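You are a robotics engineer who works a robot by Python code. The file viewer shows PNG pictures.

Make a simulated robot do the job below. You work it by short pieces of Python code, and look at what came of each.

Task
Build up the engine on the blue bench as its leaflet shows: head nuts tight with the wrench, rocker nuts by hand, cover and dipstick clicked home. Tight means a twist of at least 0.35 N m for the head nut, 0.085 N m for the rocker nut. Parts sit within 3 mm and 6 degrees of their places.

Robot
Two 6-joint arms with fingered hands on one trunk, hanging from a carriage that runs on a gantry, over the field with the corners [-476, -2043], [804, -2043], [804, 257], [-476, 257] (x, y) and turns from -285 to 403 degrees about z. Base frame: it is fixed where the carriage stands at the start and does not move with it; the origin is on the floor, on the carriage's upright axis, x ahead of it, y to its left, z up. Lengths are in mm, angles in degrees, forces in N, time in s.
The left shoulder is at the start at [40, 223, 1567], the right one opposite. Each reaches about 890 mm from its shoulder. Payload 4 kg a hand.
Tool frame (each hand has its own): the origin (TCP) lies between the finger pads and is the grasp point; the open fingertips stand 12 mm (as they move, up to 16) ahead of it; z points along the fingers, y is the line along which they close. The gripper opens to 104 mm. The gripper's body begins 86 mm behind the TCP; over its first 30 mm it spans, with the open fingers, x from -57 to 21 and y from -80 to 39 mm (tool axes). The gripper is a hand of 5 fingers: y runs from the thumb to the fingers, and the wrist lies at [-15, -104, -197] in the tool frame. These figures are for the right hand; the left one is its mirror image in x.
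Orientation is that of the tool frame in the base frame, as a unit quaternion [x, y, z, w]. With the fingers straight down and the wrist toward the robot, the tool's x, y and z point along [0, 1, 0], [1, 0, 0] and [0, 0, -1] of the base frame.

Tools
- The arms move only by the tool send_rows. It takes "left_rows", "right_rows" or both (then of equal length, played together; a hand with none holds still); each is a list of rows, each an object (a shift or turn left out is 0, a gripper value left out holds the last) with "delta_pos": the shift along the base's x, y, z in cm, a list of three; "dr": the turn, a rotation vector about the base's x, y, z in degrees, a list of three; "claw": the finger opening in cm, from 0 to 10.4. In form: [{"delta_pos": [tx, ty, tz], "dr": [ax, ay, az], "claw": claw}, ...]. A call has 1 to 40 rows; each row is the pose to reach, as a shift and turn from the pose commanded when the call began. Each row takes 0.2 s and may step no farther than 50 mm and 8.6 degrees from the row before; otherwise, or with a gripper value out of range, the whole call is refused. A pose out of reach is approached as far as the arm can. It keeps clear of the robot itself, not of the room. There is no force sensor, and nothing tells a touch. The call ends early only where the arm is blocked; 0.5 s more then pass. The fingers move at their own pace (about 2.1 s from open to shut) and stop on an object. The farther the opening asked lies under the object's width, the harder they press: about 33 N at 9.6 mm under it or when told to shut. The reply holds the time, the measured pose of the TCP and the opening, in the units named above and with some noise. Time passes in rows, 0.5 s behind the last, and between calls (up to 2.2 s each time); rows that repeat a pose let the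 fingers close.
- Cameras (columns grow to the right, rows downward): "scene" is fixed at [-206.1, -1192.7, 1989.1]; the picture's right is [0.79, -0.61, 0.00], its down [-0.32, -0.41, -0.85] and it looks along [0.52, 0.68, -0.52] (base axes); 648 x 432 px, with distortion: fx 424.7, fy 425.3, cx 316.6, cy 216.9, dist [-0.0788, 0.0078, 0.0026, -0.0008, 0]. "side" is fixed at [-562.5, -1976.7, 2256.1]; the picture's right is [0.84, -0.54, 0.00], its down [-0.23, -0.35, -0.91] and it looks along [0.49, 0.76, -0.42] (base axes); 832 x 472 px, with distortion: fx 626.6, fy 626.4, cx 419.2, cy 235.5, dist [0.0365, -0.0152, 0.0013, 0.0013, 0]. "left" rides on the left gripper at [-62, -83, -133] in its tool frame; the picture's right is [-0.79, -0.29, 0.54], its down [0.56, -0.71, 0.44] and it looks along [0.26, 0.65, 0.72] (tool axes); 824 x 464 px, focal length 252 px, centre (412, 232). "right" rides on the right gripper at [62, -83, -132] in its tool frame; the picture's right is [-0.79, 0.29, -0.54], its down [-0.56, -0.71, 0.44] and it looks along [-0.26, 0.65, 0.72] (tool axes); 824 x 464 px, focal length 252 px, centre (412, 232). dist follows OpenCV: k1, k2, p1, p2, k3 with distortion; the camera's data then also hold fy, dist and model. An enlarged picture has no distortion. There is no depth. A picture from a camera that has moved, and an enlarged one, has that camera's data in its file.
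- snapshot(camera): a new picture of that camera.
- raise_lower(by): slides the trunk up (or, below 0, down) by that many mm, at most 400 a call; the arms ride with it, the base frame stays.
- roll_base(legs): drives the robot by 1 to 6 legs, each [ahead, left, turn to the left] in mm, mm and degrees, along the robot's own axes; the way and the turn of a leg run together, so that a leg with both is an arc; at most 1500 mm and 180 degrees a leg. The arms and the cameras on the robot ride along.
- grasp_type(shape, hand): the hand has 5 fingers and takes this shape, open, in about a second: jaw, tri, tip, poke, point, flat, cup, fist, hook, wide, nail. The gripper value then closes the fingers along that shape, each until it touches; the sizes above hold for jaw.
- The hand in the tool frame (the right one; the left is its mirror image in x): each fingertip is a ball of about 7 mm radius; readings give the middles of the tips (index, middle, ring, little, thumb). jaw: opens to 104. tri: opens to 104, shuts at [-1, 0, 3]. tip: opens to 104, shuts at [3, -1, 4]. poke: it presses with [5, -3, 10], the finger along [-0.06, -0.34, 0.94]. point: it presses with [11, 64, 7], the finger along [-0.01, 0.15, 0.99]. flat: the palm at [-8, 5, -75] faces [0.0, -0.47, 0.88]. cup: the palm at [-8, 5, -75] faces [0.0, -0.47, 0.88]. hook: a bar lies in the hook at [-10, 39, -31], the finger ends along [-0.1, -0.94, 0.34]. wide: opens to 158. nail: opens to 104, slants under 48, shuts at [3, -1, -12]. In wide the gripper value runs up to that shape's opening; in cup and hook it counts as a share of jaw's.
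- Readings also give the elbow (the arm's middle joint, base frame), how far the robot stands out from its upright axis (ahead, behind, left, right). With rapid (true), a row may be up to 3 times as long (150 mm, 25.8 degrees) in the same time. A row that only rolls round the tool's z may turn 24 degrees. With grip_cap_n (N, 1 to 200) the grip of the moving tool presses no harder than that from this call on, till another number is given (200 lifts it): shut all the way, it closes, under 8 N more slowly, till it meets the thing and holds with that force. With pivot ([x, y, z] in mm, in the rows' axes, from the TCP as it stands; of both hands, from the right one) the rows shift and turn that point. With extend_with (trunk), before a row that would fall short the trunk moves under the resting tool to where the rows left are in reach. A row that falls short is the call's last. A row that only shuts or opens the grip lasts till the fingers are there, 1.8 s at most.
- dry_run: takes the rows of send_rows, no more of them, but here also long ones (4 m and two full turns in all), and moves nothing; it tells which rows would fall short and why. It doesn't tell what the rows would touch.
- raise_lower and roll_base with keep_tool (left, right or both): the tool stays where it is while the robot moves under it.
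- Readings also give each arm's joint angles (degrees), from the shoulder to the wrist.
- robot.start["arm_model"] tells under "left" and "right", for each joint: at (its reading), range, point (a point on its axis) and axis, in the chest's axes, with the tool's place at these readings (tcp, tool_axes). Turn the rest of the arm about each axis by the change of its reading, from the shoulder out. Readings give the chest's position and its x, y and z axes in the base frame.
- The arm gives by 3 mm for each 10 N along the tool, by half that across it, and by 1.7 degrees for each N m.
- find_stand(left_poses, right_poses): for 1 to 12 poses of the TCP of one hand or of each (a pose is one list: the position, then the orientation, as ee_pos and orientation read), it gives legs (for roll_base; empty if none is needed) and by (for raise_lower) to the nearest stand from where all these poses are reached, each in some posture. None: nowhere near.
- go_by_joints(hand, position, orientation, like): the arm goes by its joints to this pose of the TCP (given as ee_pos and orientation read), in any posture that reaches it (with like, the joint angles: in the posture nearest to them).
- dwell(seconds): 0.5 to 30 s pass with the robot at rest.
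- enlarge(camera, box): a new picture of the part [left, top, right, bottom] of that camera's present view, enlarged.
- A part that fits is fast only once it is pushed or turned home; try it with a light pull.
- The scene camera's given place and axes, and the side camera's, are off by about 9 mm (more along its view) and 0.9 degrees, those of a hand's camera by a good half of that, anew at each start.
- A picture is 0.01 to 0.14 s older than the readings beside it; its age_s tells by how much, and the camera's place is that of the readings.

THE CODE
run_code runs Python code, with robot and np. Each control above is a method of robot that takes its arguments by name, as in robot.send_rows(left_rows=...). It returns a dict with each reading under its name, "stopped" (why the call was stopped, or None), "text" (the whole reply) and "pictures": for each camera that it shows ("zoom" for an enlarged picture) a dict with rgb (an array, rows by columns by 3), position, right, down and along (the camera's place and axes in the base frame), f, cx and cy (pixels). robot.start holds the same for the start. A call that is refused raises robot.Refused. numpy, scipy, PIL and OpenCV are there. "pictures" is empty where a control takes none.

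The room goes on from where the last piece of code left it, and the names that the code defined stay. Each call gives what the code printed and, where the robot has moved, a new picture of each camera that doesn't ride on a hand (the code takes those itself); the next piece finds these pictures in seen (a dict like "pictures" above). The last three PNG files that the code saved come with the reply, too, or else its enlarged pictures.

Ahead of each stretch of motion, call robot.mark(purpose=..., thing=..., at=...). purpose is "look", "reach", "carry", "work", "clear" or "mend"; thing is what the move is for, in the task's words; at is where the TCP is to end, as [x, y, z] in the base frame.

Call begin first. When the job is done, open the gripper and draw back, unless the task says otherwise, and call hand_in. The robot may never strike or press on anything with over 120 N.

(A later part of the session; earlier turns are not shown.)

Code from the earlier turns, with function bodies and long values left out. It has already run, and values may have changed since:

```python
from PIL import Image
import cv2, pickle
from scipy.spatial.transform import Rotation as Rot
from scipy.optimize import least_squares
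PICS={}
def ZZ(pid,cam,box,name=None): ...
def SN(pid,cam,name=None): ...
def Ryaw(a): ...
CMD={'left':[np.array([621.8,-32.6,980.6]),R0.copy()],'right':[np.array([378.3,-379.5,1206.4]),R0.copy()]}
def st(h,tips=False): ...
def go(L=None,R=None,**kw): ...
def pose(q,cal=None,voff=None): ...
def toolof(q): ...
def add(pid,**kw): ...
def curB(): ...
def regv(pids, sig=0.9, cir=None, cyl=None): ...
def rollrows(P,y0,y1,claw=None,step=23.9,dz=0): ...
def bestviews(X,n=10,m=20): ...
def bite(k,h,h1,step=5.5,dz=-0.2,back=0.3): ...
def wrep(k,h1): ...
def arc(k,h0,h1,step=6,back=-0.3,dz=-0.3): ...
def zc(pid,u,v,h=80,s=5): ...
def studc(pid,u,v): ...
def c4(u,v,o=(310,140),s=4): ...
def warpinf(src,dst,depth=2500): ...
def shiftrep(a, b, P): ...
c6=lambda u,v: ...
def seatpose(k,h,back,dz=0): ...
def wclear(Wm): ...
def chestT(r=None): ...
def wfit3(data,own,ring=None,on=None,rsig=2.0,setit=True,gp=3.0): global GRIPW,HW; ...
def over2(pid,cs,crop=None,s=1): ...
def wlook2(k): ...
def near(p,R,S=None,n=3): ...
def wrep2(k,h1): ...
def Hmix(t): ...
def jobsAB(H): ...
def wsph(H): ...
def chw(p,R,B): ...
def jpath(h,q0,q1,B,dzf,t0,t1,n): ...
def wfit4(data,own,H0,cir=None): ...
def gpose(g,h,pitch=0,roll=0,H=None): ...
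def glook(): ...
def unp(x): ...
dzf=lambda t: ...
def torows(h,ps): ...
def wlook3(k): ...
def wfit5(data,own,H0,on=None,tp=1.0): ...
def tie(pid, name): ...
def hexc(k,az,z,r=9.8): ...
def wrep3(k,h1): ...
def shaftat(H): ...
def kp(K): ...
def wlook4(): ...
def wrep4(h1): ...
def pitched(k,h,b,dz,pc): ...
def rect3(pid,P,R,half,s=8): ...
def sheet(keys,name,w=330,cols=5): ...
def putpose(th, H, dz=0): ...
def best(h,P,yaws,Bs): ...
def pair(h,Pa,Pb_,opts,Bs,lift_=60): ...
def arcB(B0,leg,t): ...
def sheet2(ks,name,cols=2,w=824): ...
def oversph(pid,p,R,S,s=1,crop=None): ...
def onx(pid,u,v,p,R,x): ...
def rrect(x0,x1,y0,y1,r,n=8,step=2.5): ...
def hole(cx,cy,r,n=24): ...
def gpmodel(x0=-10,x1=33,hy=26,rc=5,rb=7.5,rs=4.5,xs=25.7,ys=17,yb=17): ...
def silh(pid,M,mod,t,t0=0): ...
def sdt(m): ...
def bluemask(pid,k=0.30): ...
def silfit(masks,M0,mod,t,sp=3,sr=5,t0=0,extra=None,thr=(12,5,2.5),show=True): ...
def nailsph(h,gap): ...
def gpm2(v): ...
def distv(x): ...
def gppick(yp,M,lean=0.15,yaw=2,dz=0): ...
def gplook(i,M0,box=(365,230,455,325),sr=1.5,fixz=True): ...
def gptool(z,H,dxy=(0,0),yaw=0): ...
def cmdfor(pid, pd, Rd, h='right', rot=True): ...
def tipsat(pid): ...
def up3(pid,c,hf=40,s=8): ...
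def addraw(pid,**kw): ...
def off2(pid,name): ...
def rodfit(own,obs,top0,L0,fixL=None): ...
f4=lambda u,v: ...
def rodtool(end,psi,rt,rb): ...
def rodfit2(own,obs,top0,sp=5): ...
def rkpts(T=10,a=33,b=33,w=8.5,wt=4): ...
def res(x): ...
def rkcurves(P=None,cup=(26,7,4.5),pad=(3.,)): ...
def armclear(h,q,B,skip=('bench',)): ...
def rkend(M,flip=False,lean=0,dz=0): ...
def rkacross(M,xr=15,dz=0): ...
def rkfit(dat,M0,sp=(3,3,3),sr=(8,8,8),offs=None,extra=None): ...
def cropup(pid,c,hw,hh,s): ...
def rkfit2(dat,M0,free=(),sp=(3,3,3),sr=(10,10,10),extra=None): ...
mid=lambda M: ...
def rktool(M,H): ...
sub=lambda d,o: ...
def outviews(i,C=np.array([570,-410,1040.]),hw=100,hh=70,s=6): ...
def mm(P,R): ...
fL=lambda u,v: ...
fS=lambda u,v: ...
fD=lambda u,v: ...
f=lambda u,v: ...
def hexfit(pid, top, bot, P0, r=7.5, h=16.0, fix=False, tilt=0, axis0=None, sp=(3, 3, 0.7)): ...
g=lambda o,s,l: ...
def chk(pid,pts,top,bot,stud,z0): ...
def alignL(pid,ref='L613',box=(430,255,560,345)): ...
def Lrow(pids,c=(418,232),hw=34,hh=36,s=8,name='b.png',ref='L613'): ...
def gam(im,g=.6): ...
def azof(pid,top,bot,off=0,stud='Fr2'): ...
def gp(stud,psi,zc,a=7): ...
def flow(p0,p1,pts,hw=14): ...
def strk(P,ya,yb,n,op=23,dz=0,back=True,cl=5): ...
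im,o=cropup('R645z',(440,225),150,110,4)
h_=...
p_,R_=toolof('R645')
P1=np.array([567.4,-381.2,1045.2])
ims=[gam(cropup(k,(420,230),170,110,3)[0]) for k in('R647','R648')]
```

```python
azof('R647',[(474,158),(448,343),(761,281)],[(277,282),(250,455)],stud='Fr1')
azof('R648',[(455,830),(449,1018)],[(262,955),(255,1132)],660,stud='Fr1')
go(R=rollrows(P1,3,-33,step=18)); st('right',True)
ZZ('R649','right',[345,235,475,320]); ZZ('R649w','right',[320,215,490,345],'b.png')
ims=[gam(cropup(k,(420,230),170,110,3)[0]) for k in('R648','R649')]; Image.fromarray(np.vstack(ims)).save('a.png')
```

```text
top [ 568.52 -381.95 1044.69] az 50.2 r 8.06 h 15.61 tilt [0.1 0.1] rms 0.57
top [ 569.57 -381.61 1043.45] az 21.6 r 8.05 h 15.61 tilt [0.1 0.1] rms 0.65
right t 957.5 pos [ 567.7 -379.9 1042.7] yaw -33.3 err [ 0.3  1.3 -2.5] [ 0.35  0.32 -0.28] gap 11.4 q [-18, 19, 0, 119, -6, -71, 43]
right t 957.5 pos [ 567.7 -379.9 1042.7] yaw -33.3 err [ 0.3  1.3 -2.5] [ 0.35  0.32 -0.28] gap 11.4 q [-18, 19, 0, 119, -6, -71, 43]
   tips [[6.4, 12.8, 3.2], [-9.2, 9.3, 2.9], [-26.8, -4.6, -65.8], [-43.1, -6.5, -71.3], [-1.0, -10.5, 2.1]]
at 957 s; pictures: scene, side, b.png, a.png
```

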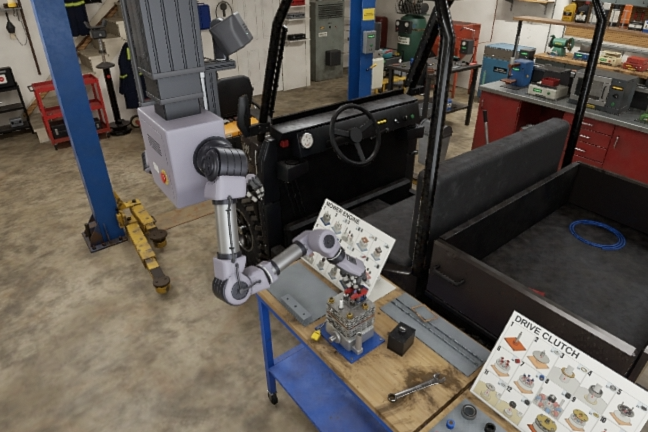

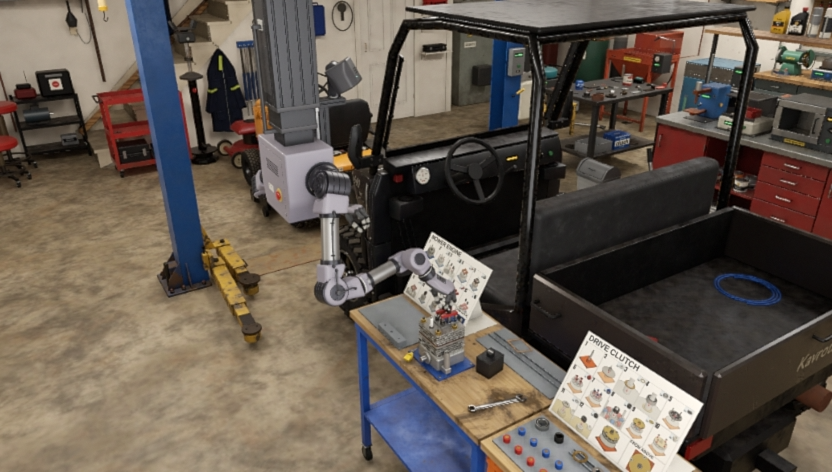

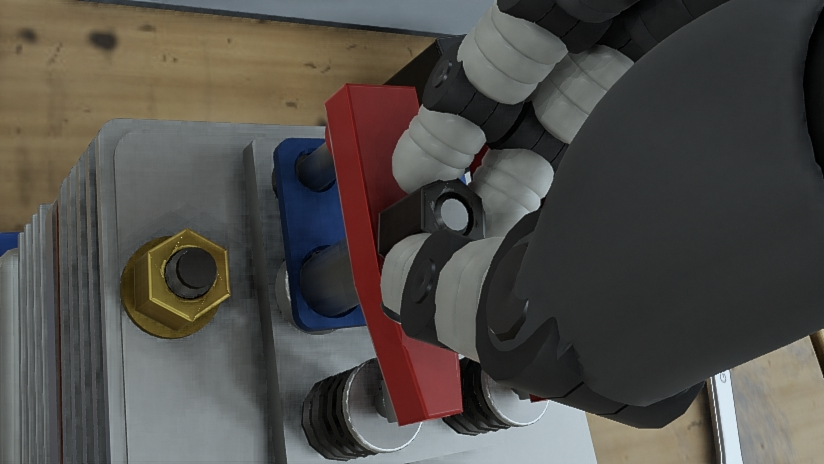

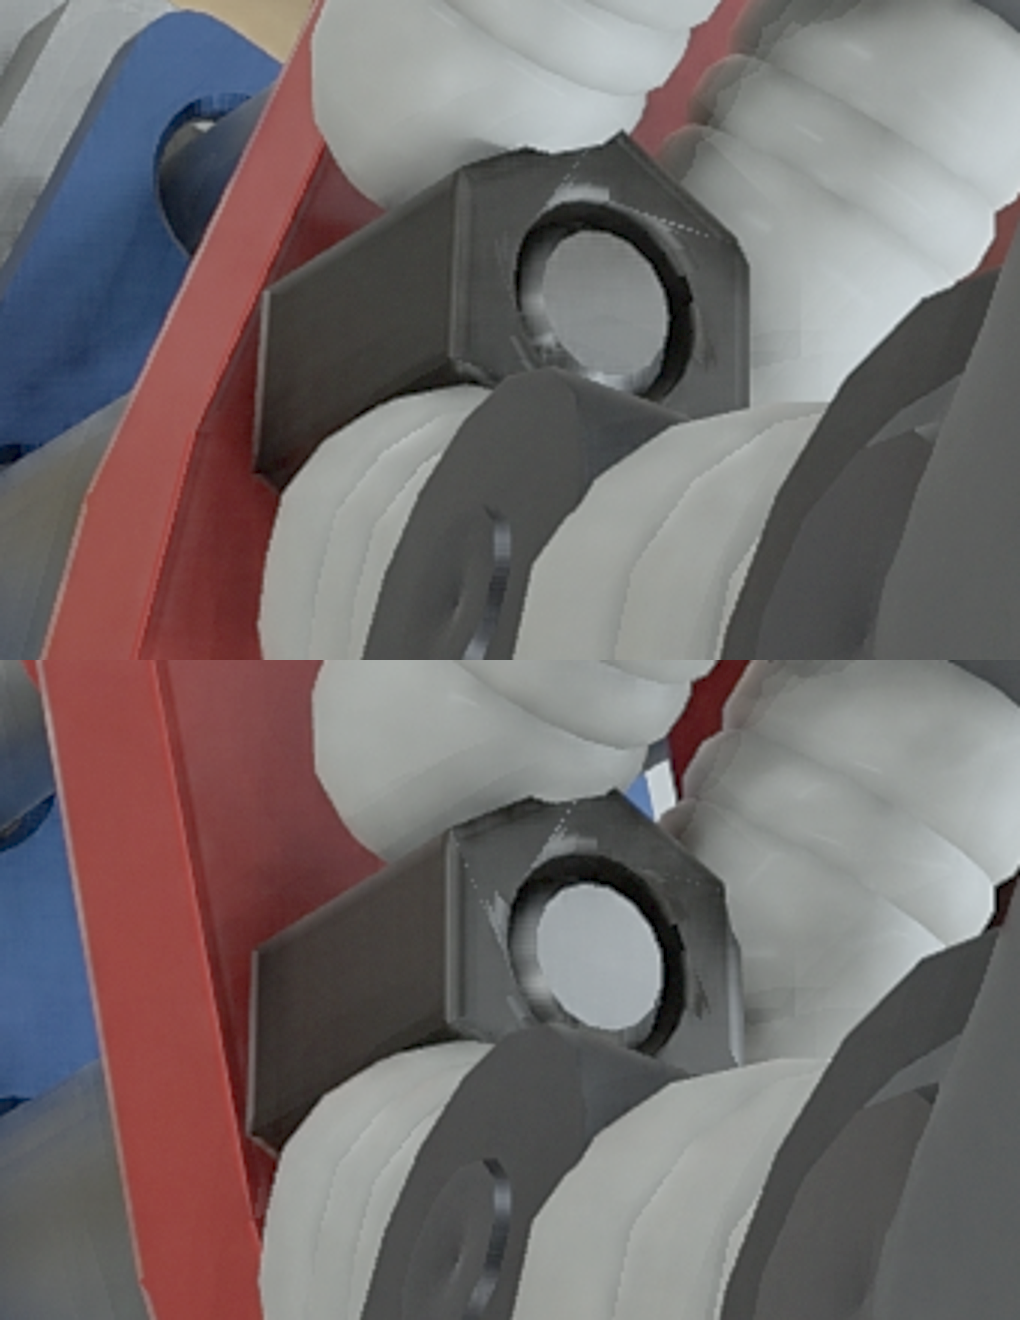

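```python
azof('R649',[(448,830),(446,1020)],[(253,952),(248,1135)],660,stud='Fr1')
go(R=[(P1,Ryaw(-33),23)]+rollrows(P1,-33,36,step=23.95)+[(P1,Ryaw(36),6)],cap=15); st('right',True)
ZZ('R650','right',[345,235,475,320])
go(R=rollrows(P1,36,0,step=18)); st('right',True)
ZZ('R651','right',[345,235,475,320]); ZZ('R651w','right',[320,215,490,345],'b.png')
ims=[gam(cropup(k,(420,230),170,110,3)[0]) for k in('R650','R651')]; Image.fromarray(np.vstack(ims)).save('a.png')
```

```text
top [ 569.5  -381.76 1044.18] az 46.8 r 8.06 h 15.62 tilt [ 0.1 -0.1] rms 0.49
right t 960.8 pos [ 566.6 -381.3 1042.2] yaw 35.9 err [-0.8 -0.1 -3. ] [ 0.15  0.05 -0.1 ] gap 11.5 q [-23, 52, 0, 115, 62, -49, -24]
right t 960.8 pos [ 566.6 -381.3 1042.2] yaw 35.9 err [-0.8 -0.1 -3. ] [ 0.15  0.05 -0.1 ] gap 11.5 q [-23, 52, 0, 115, 62, -49, -24]
   tips [[5.8, 12.1, 3.3], [-9.8, 11.1, 3.1], [-26.3, -7.2, -60.7], [-41.8, -8.7, -66.7], [0.4, -12.1, 1.7]]
right t 961.7 pos [ 567.4 -380.5 1043.1] yaw -0.3 err [ 0.   0.7 -2.1] [ 0.24  0.08 -0.32] gap 10.3 q [-25, 38, 0, 120, 22, -54, 20]
right t 961.7 pos [ 567.4 -380.5 1043.1] yaw -0.3 err [ 0.   0.7 -2.1] [ 0.24  0.08 -0.32] gap 10.3 q [-25, 38, 0, 120, 22, -54, 20]
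   tips [[5.8, 12.1, 3.3], [-9.3, 10.6, 3.2], [-27.1, -4.9, -65.9], [-42.5, -6.7, -70.2], [-0.7, -11.3, 2.1]]
at 962 s; pictures: scene, side, b.png, a.png
```

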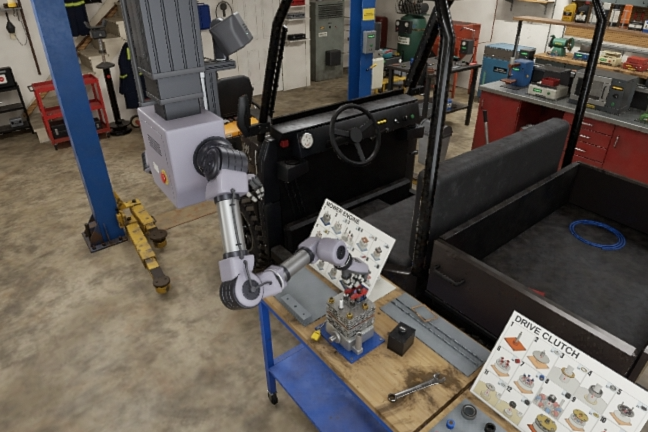

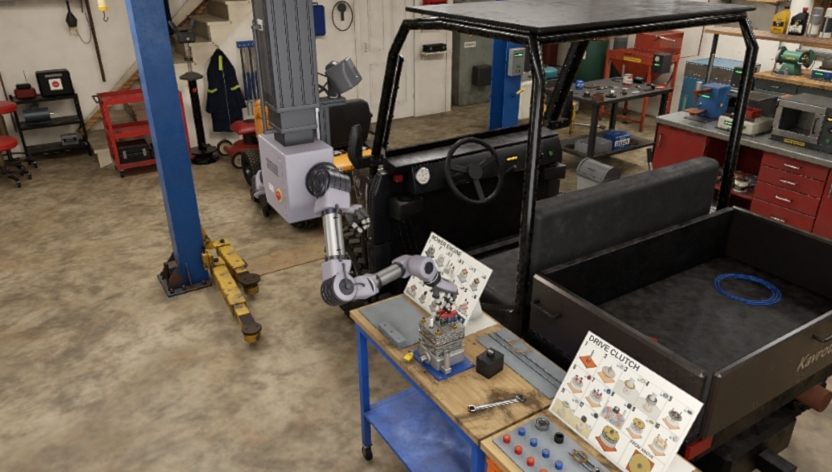

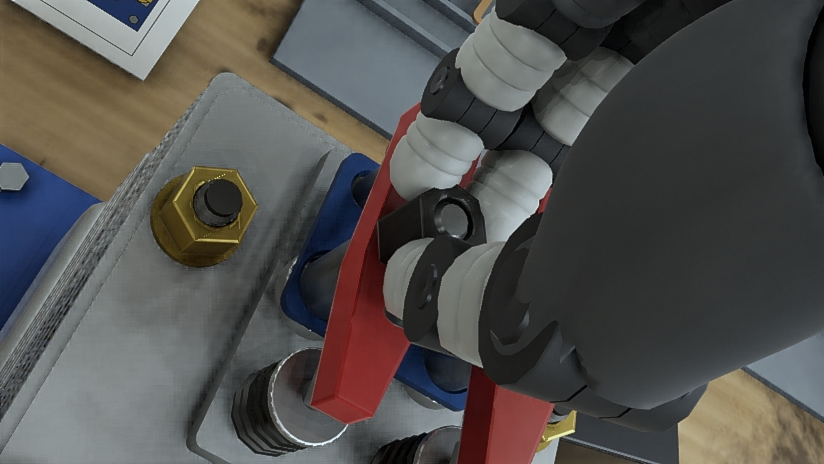

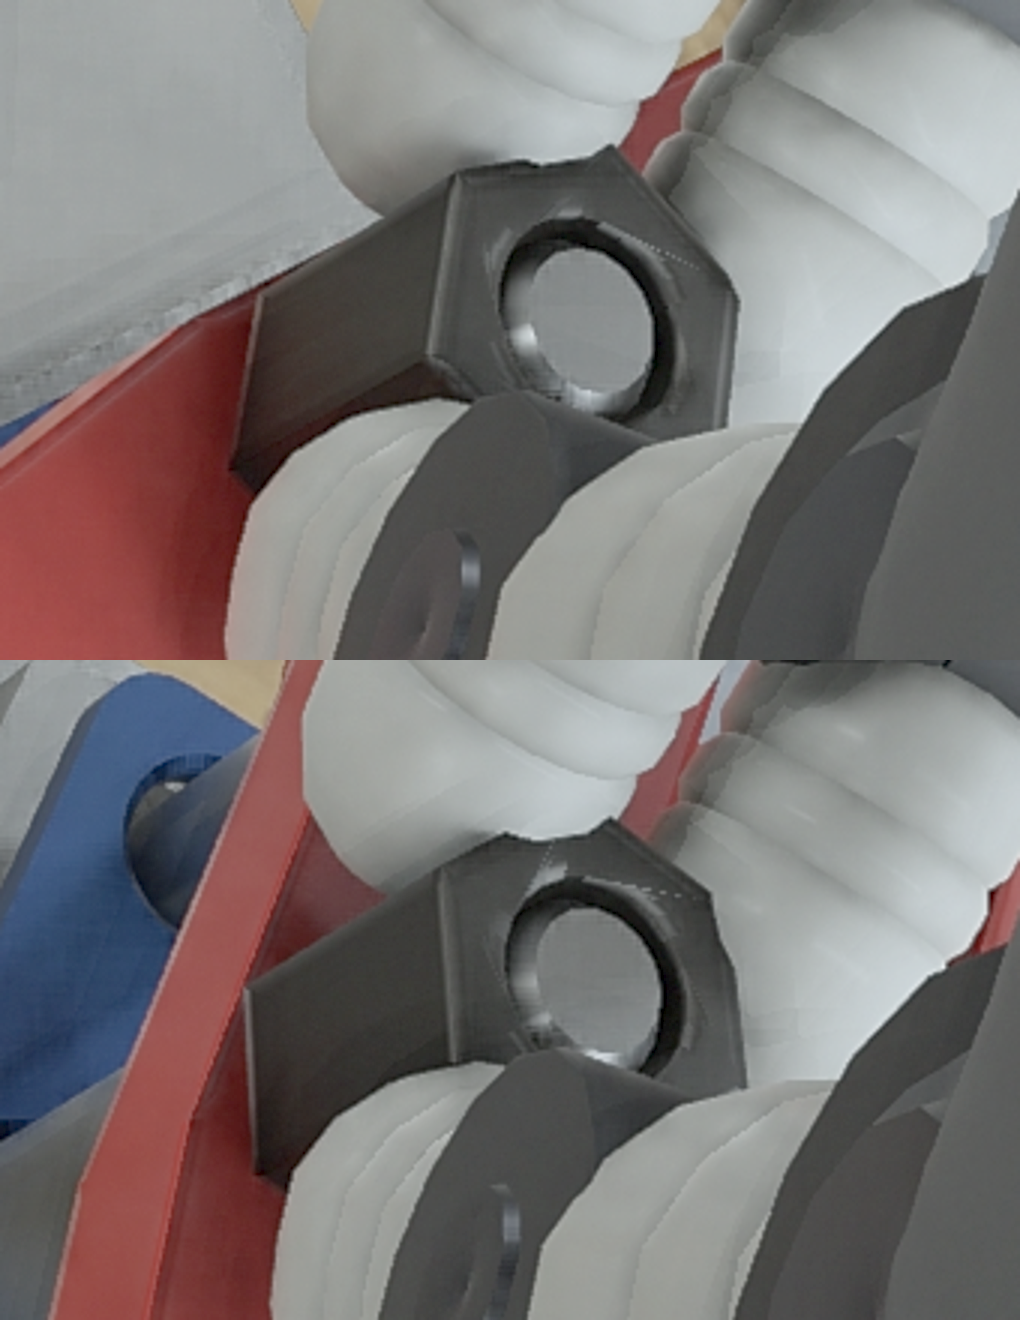

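```python
azof('R650',[(453,174),(427,356),(740,300)],[(257,295),(230,467)],stud='Fr1')
azof('R651',[(436,868)],[(245,990),(254,1172)],660,stud='Fr1')
go(R=rollrows(P1,0,-33,step=11)); st('right',True)
ZZ('R652','right',[345,235,475,320]); ZZ('R652w','right',[320,215,490,345],'b.png')
ims=[gam(cropup(k,(420,230),170,110,3)[0]) for k in('R651','R652')]; Image.fromarray(np.vstack(ims)).save('a.png')
```

```text
top [ 569.28 -381.27 1043.88] az 46.2 r 8.06 h 15.60 tilt [ 0. -0.] rms 0.76
top [ 568.59 -381.18 1043.54] az 24.8 r 8.06 h 15.60 tilt [0. 0.] rms 0.40
right t 962.8 pos [ 566.  -383.3 1043.8] yaw -33.3 err [-1.4 -2.1 -1.4] [ 0.41 -0.04 -0.28] gap 9.4 q [-19, 20, 0, 119, -5, -70, 44]
right t 962.8 pos [ 566.  -383.3 1043.8] yaw -33.3 err [-1.4 -2.1 -1.4] [ 0.41 -0.04 -0.28] gap 9.4 q [-19, 20, 0, 119, -5, -70, 44]
   tips [[7.4, 12.1, 4.2], [-9.7, 7.3, 2.1], [-27.1, -4.9, -65.9], [-42.5, -6.7, -70.2], [-0.2, -11.2, 2.3]]
at 963 s; pictures: scene, side, b.png, a.png
```

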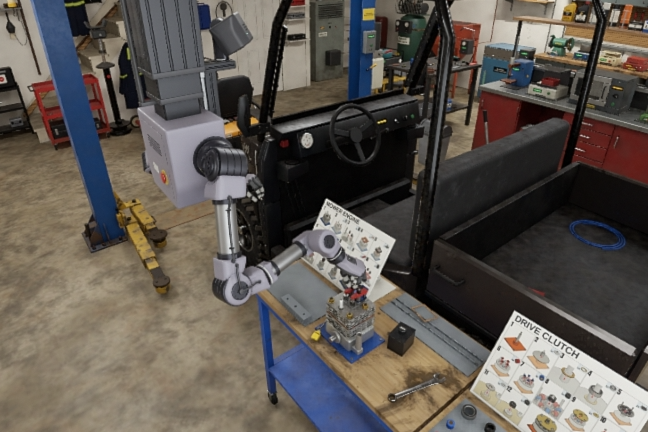

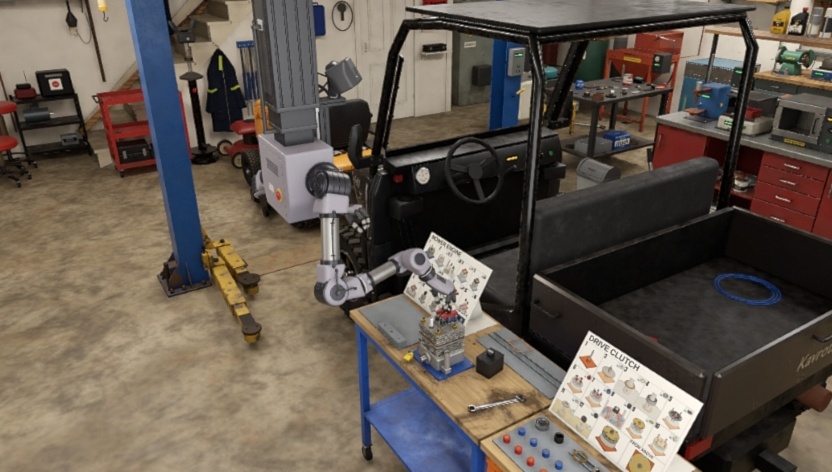

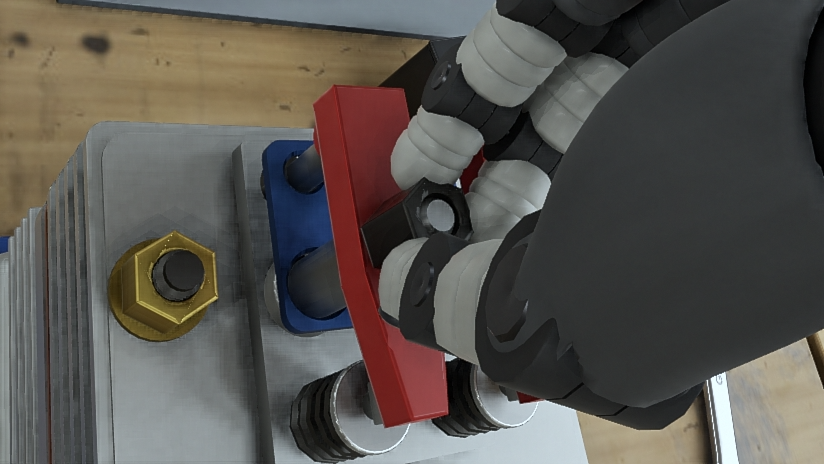

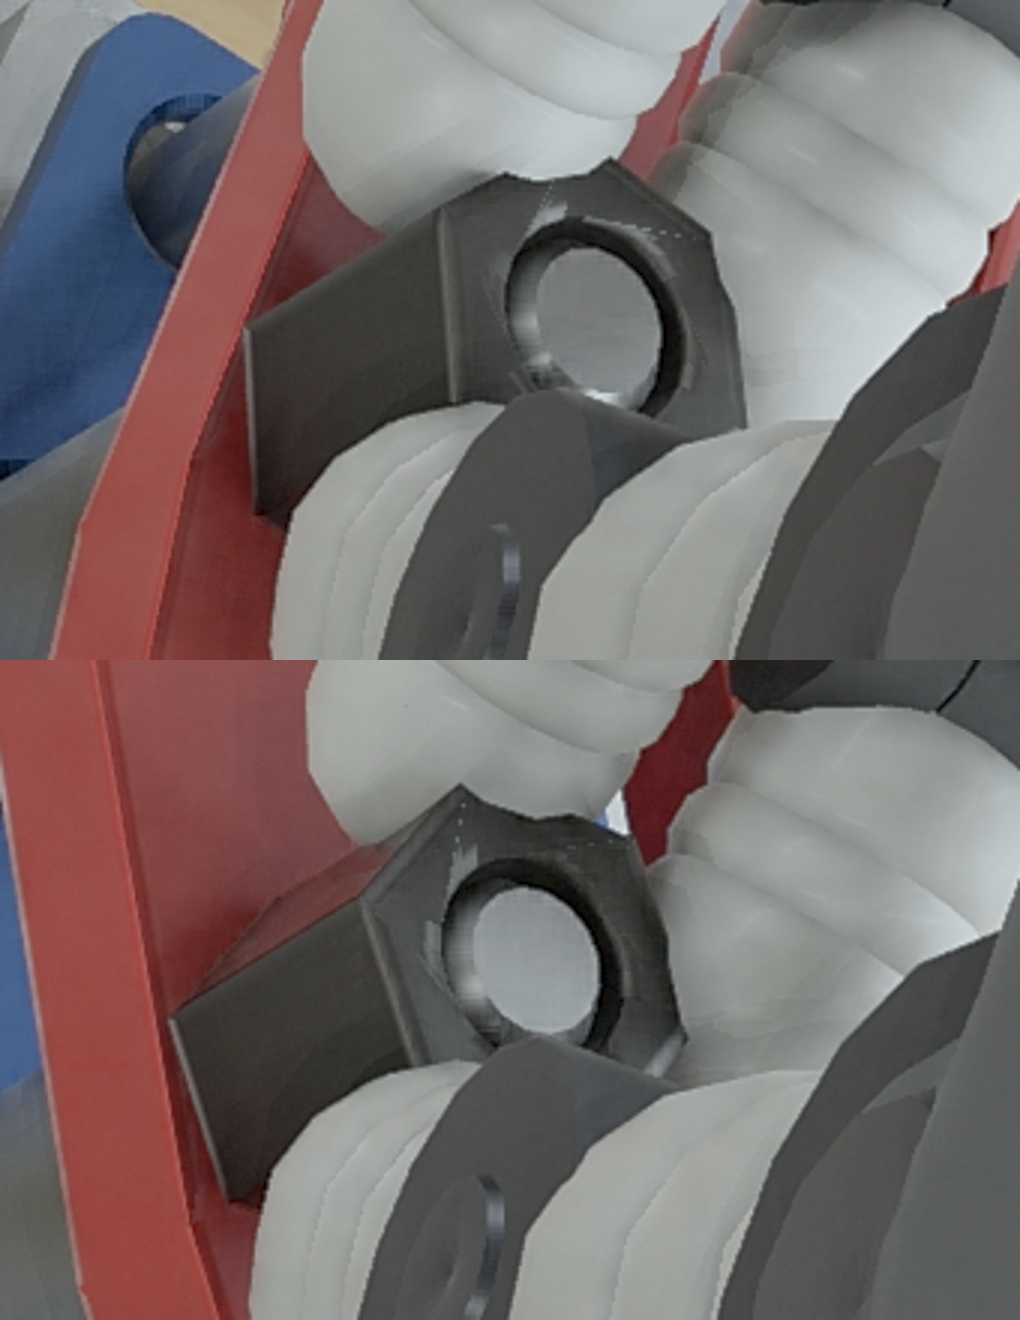

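```python
a=azof('R652',[(360,902),(461,784),(688,1040)],[(170,1018),(229,1200),(277,897)],660,stud='Fr1')
y0=(a-30)%60+16; y0=y0 if y0<63 else y0-60; print(y0)
go(R=[(P1,Ryaw(-33),23)]+rollrows(P1,-33,y0,step=23.95)+[(P1,Ryaw(y0),5)],cap=17); st('right',True)
ZZ('R653','right',[345,235,475,320])
go(R=rollrows(P1,y0,y0-33,step=11)); st('right',True)
ZZ('R654','right',[345,235,475,320]); ZZ('R654w','right',[320,215,490,345],'b.png')
ims=[gam(cropup(k,(420,230),170,110,3)[0]) for k in('R653','R654')]; Image.fromarray(np.vstack(ims)).save('a.png')
```

```text
top [ 568.53 -383.64 1041.88] az 8.3 r 8.06 h 15.56 tilt [-0.2  0. ] rms 1.00
54.32348775954834
right t 966.3 pos [ 567.9 -381.8 1043.7] yaw 54.1 err [ 0.5 -0.6 -1.5] [ 0.04  0.11 -0.21] gap 14.1 q [-15, 52, 0, 110, 77, -60, -48]
right t 966.3 pos [ 567.9 -381.8 1043.7] yaw 54.1 err [ 0.5 -0.6 -1.5] [ 0.04  0.11 -0.21] gap 14.1 q [-15, 52, 0, 110, 77, -60, -48]
   tips [[6.0, 11.1, 2.9], [-9.7, 9.9, 1.8], [-25.7, -7.1, -60.5], [-42.1, -9.5, -65.8], [0.3, -12.1, 2.1]]
right t 967.4 pos [ 569.1 -382.  1044.2] yaw 21.2 err [ 1.7 -0.8 -1. ] [ 0.    0.41 -0.13] gap 9.9 q [-25, 48, 0, 118, 45, -48, -4]
right t 967.4 pos [ 569.1 -382.  1044.2] yaw 21.2 err [ 1.7 -0.8 -1. ] [ 0.    0.41 -0.13] gap 9.9 q [-25, 48, 0, 118, 45, -48, -4]
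   tips [[6.0, 11.1, 2.9], [-10.3, 7.0, 1.9], [-26.6, -4.8, -64.6], [-43.0, -7.3, -70.1], [-2.0, -11.1, 1.2]]
at 967 s; pictures: scene, side, b.png, a.png
```

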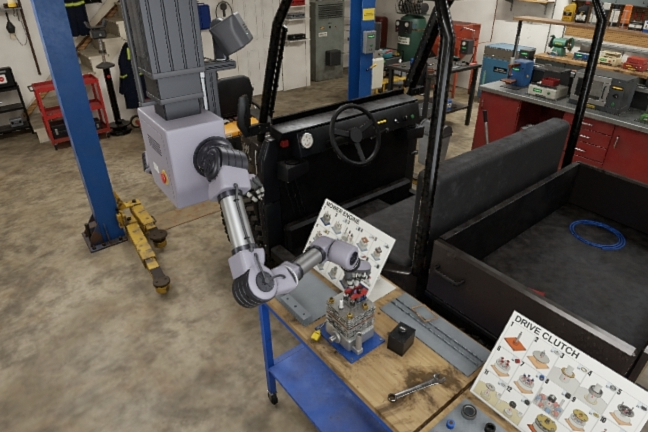

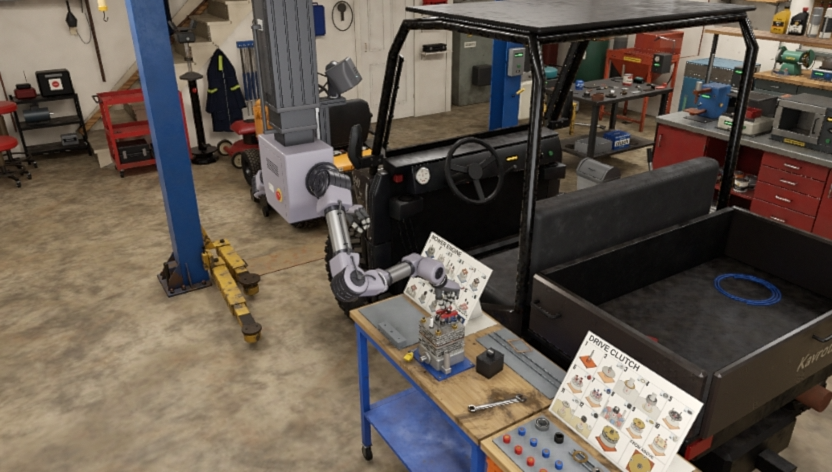

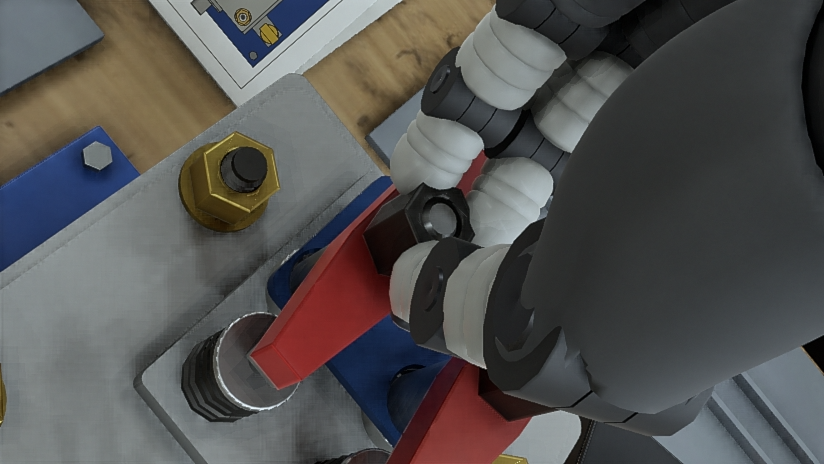

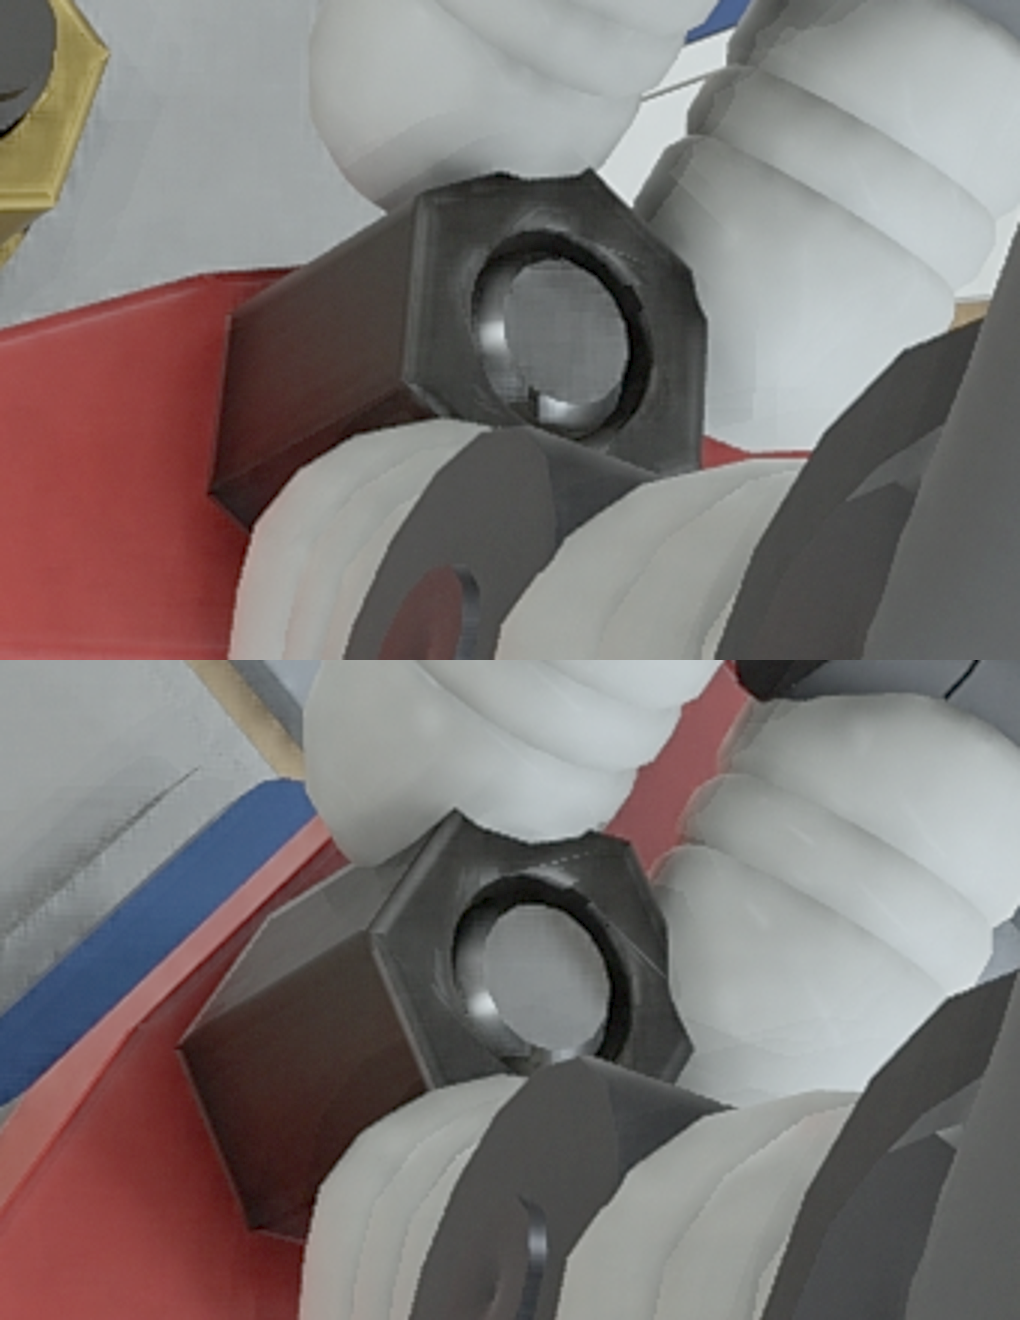

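```python
a=azof('R653',[(416,198),(404,382)],[(226,318),(209,492)],stud='Fr1')
a=azof('R654',[(367,930),(455,809),(693,1048)],[(177,1048),(247,1228),(270,915)],660,stud='Fr1')
print(bestviews([847,-503,832],14))
```

```text
top [ 569.23 -382.36 1042.28] az 10.1 r 8.05 h 15.60 tilt [-0.   0.1] rms 0.73
top [ 570.01 -382.71 1041.  ] az 6.7 r 8.05 h 15.55 tilt [-0.1 -0.1] rms 1.58
[(6.41, 'R518', [26.0, 87.0], 'az -68 el 60'), (3.46, 'L301', [283.0, 192.0], 'az -11 el 40'), (3.42, 'L284', [242.0, 186.0], 'az -9 el 38'), (3.17, 'R511g', [573.0, 415.0], 'az -42 el 33'), (3.17, 'R511k', [413.0, 231.0], 'az -42 el 33'), (3.01, 'R42', [191.0, 47.0], 'az 38 el 63'), (2.85, 'R618', [785.0, 400.0], 'az -12 el 41'), (2.85, 'R622', [785.0, 401.0], 'az -12 el 41'), (2.69, 'R632', [694.0, 153.0], 'az -16 el 41'), (2.69, 'R654', [739.0, 208.0], 'az -21 el 40'), (2.66, 'R629', [597.0, 185.0], 'az -16 el 39'), (2.65, 'R506j', [100.0, 322.0], 'az -30 el 31'), (2.6, 'R515g', [352.0, 141.0], 'az -17 el 72'), (2.46, 'R515j', [798.0, 167.0], 'az -17 el 72')]
at 967 s; pictures: none, as the robot has not moved
```

```python
SN('R655','right','a.png')
BOX={'a':[130,200,270,280],'b':[230,120,370,200],'c':[300,255,400,345],'d':[440,330,580,410],'e':[200,330,340,410],'f':[20,20,160,100],'g':[20,330,160,410],'h':[480,380,620,460]}
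for k,b in BOX.items(): ZZ('R655'+k,'right',b)
sheet2(['R655'+k for k in BOX],'b.png',cols=2,w=600)
```

```text
at 967 s; pictures: a.png, b.png
```

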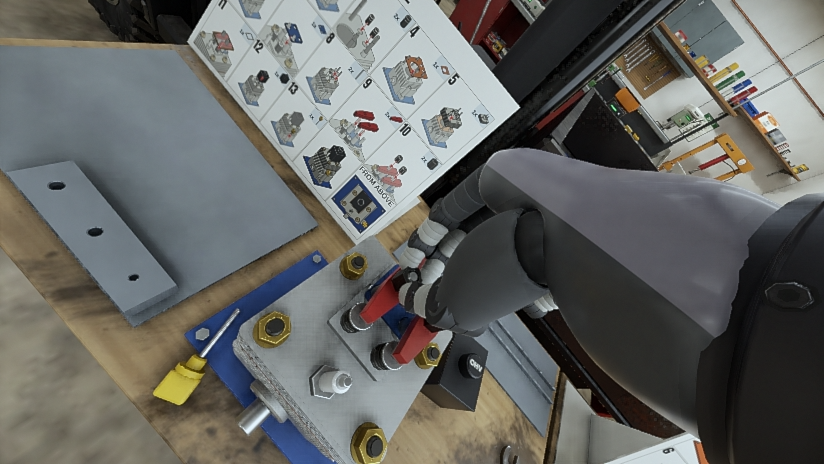

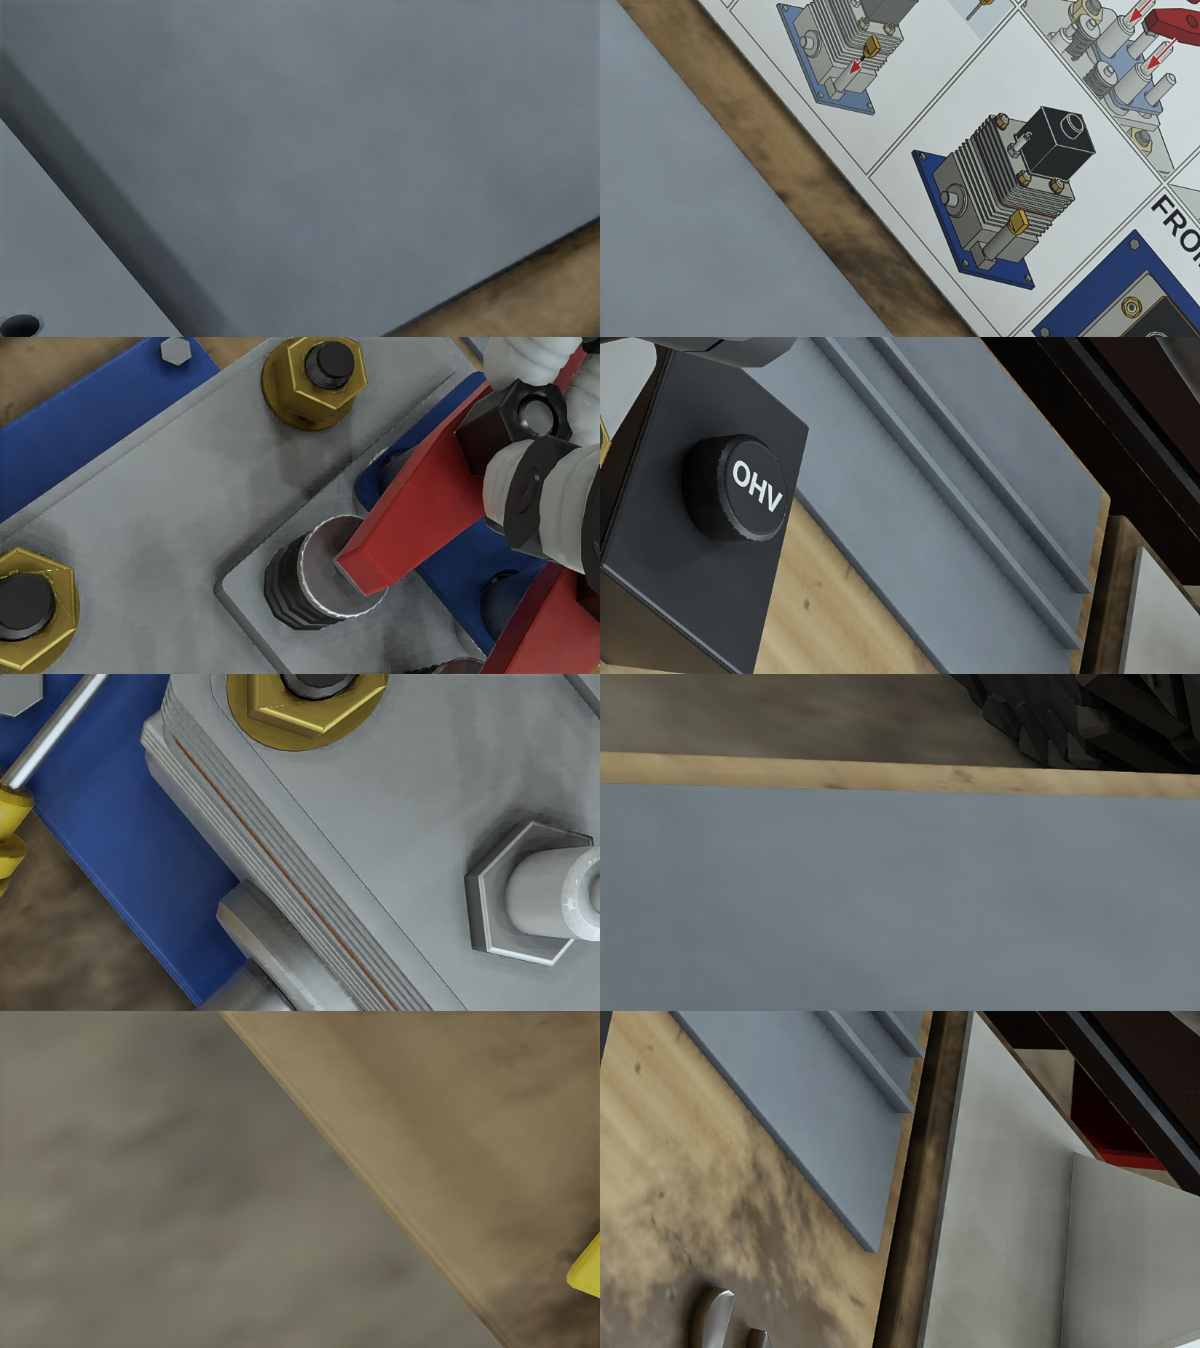

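```python
BOX={'w1':[620,40,760,120],'w2':[660,100,800,180],'b':[230,120,370,200],'l2':[300,30,440,110],'c':[240,240,380,320],'e':[250,360,390,440],'d':[440,330,580,410],'y':[130,320,270,400],'hh':[20,170,160,250]}
def shots(t):
    for k,b in BOX.items(): ZZ(t+k,'right',b)
shots('R656')
go(R=[(P1,CMD['right'][1],24)]); st('right',True)
shots('R657')
def depth(k,pid,uv):
    p,R=pose(PICS[pid]); q=PICS[pid]; d=np.c_[(uv[:,0]-q['cx'])/q['f'],(uv[:,1]-q['cy'])/q['f'],np.ones(len(uv))]@R.T
    if k in('w1','w2'): t=4000/np.linalg.norm(d,axis=1)
    elif k in('b','l2'): n=np.array([263.,0,-149]); t=((np.array([686,0,823.])-p)@n)/(d@n)
    else: z={'c':985,'e':990,'d':860,'y':835,'hh':840}[k]; t=(z-p[2])/d[:,2]
    return p+d*t[:,None]
def relpose(t0,t1):
    X=[];U=[];Q=[];W=[]
    for k in BOX:
        a=cv2.cvtColor(PICS[t0+k]['rgb'],cv2.COLOR_RGB2GRAY); b=cv2.cvtColor(PICS[t1+k]['rgb'],cv2.COLOR_RGB2GRAY)
        a=cv2.GaussianBlur(a,(0,0),1.2); b=cv2.GaussianBlur(b,(0,0),1.2)
        pts=cv2.goodFeaturesToTrack(a,40,.08,15)
        q,s,e=cv2.calcOpticalFlowPyrLK(a,b,pts,None,winSize=(25,25),maxLevel=3); pts=pts.reshape(-1,2); q=q.reshape(-1,2); d=q-pts; m=np.median(d,0); ok=(s.ravel()>0)&(np.linalg.norm(d-m,axis=1)<3)
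        print(k,ok.sum(),m.round(2),end=' | ')
        for x,u in zip(depth(k,t0+k,pts[ok]+.5),q[ok]+.5): X.append(x);U.append(u);Q.append(t0+k);W.append(1/.3 if k in('w1','w2','b','l2') else 1/.8)
    X=np.array(X);U=np.array(U); tp,tR=toolof(t0+'w1'); cam={k:pose(PICS[k]) for k in set(Q)}
    def res(x):
        dR=Rot.from_rotvec(x[3:]).as_matrix(); o=[]
        for Xi,u,k,w in zip(X,U,Q,W):
            p,R=cam[k]; p2=tp+x[:3]+dR@(p-tp); Y=(Xi-p2)@(dR@R); q=PICS[k]; o.append((np.array([q['cx']+q['f']*Y[0]/Y[2],q['cy']+q['f']*Y[1]/Y[2]])-u)*w)
        return np.concatenate(o)
    s=least_squares(res,np.zeros(6),x_scale=[1,1,1,.002,.002,.002],loss='soft_l1'); print('\nTCP shift',s.x[:3].round(2),'rot deg',np.round(np.degrees(s.x[3:]),3).tolist(),'rms',np.sqrt(np.mean(s.fun**2)).round(2)); return s.x
x=relpose('R656','R657')
```

```text
right t 968.9 pos [ 568.9 -381.3 1043.2] yaw 21.2 err [ 1.5 -0.1 -2. ] [-0.06  0.32 -0.13] gap 23.4 q [-25, 48, 0, 118, 45, -49, -4]
right t 968.9 pos [ 568.9 -381.3 1043.2] yaw 21.2 err [ 1.5 -0.1 -2. ] [-0.06  0.32 -0.13] gap 23.4 q [-25, 48, 0, 118, 45, -49, -4]
   tips [[6.5, 18.7, 4.1], [-10.5, 19.4, 4.9], [-25.4, -6.2, -55.6], [-42.0, -10.2, -63.0], [-0.4, -20.7, 2.9]]
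w1 39 [-3.75  1.4 ] | w2 40 [-4.23  0.99] | b 40 [0.03 2.85] | l2 40 [0.43 2.26] | c 23 [2.41 8.08] | e 30 [ 3.34 13.63] | d 10 [1.75 5.76] | y 24 [-0.79 10.08] | hh 5 [-6.94  5.14] | 
TCP shift [ 0.67  1.13 -0.36] rot deg [-0.032, -0.058, -0.041] rms 0.96
at 969 s; pictures: scene, side, 2423_zoom.png, 2424_zoom.png, 2425_zoom.png
```

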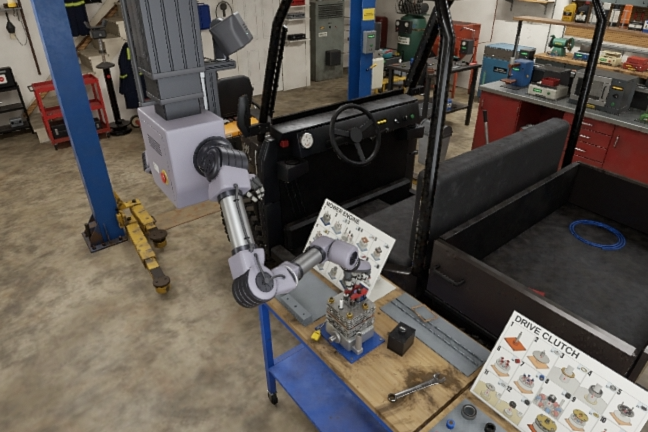

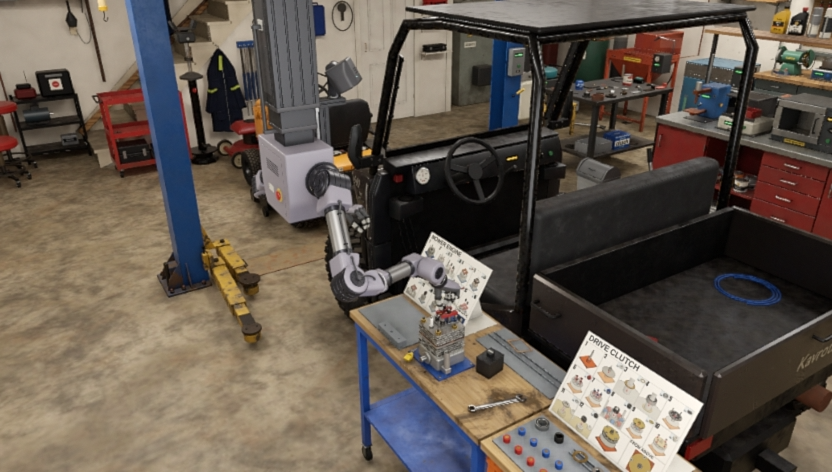

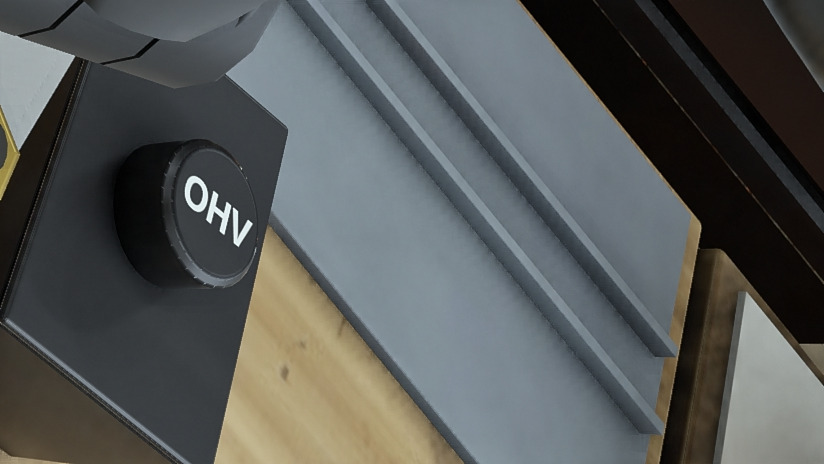

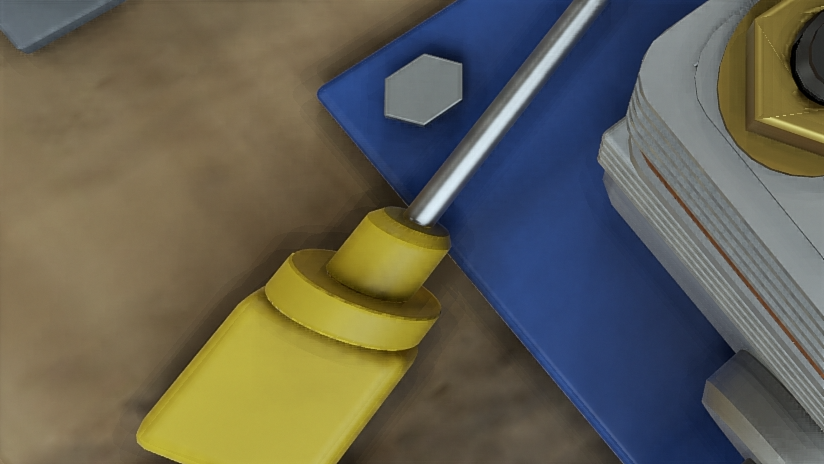

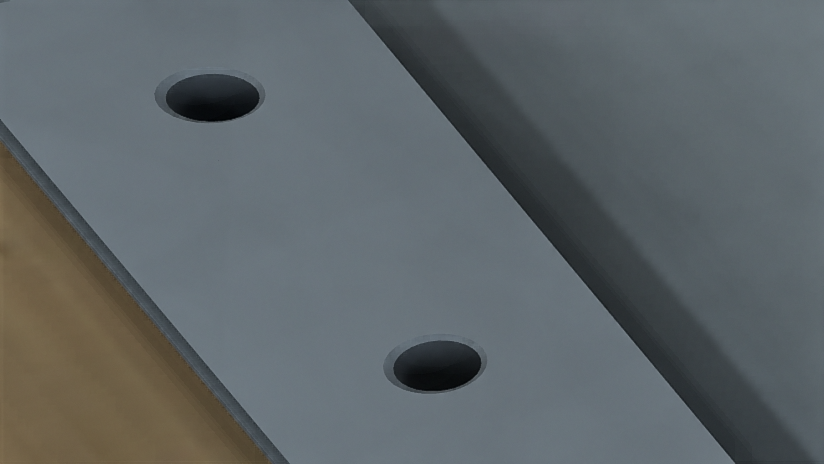

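```python
import linecache,re
ks=sorted([k for k in linecache.cache if re.fullmatch(r'code\d+',k)],key=lambda s:int(s[4:])); print(len(ks),ks[:3],ks[-3:])
hits=[k for k in ks if any('hexaz(' in l for l in linecache.cache[k][2])]; print(hits)
hits2=[k for k in ks if any('nutstate(' in l for l in linecache.cache[k][2])]; print(hits2)
print([k for k in PICS['R470' if 'R470' in PICS else 'R467'].keys()])
```

```text
624 ['code0', 'code1', 'code2'] ['code621', 'code622', 'code623']
['code317', 'code319', 'code328', 'code332', 'code342', 'code345', 'code348', 'code352', 'code353', 'code356', 'code357', 'code364', 'code370', 'code372', 'code374', 'code375', 'code376', 'code395', 'code398', 'code399', 'code402', 'code404', 'code405', 'code406', 'code409', 'code411', 'code413', 'code415', 'code417', 'code420', 'code443', 'code623']
['code196', 'code198', 'code200', 'code202', 'code203', 'code204', 'code205', 'code221', 'code222', 'code223', 'code224', 'code235', 'code236', 'code237', 'code238', 'code239', 'code240', 'code623']
['position', 'right', 'down', 'along', 'f', 'cx', 'cy', 'age_s', 'rgb', 'cam', 'tp', 'tq', 'R0', 'vk']
at 969 s; pictures: none, as the robot has not moved
```

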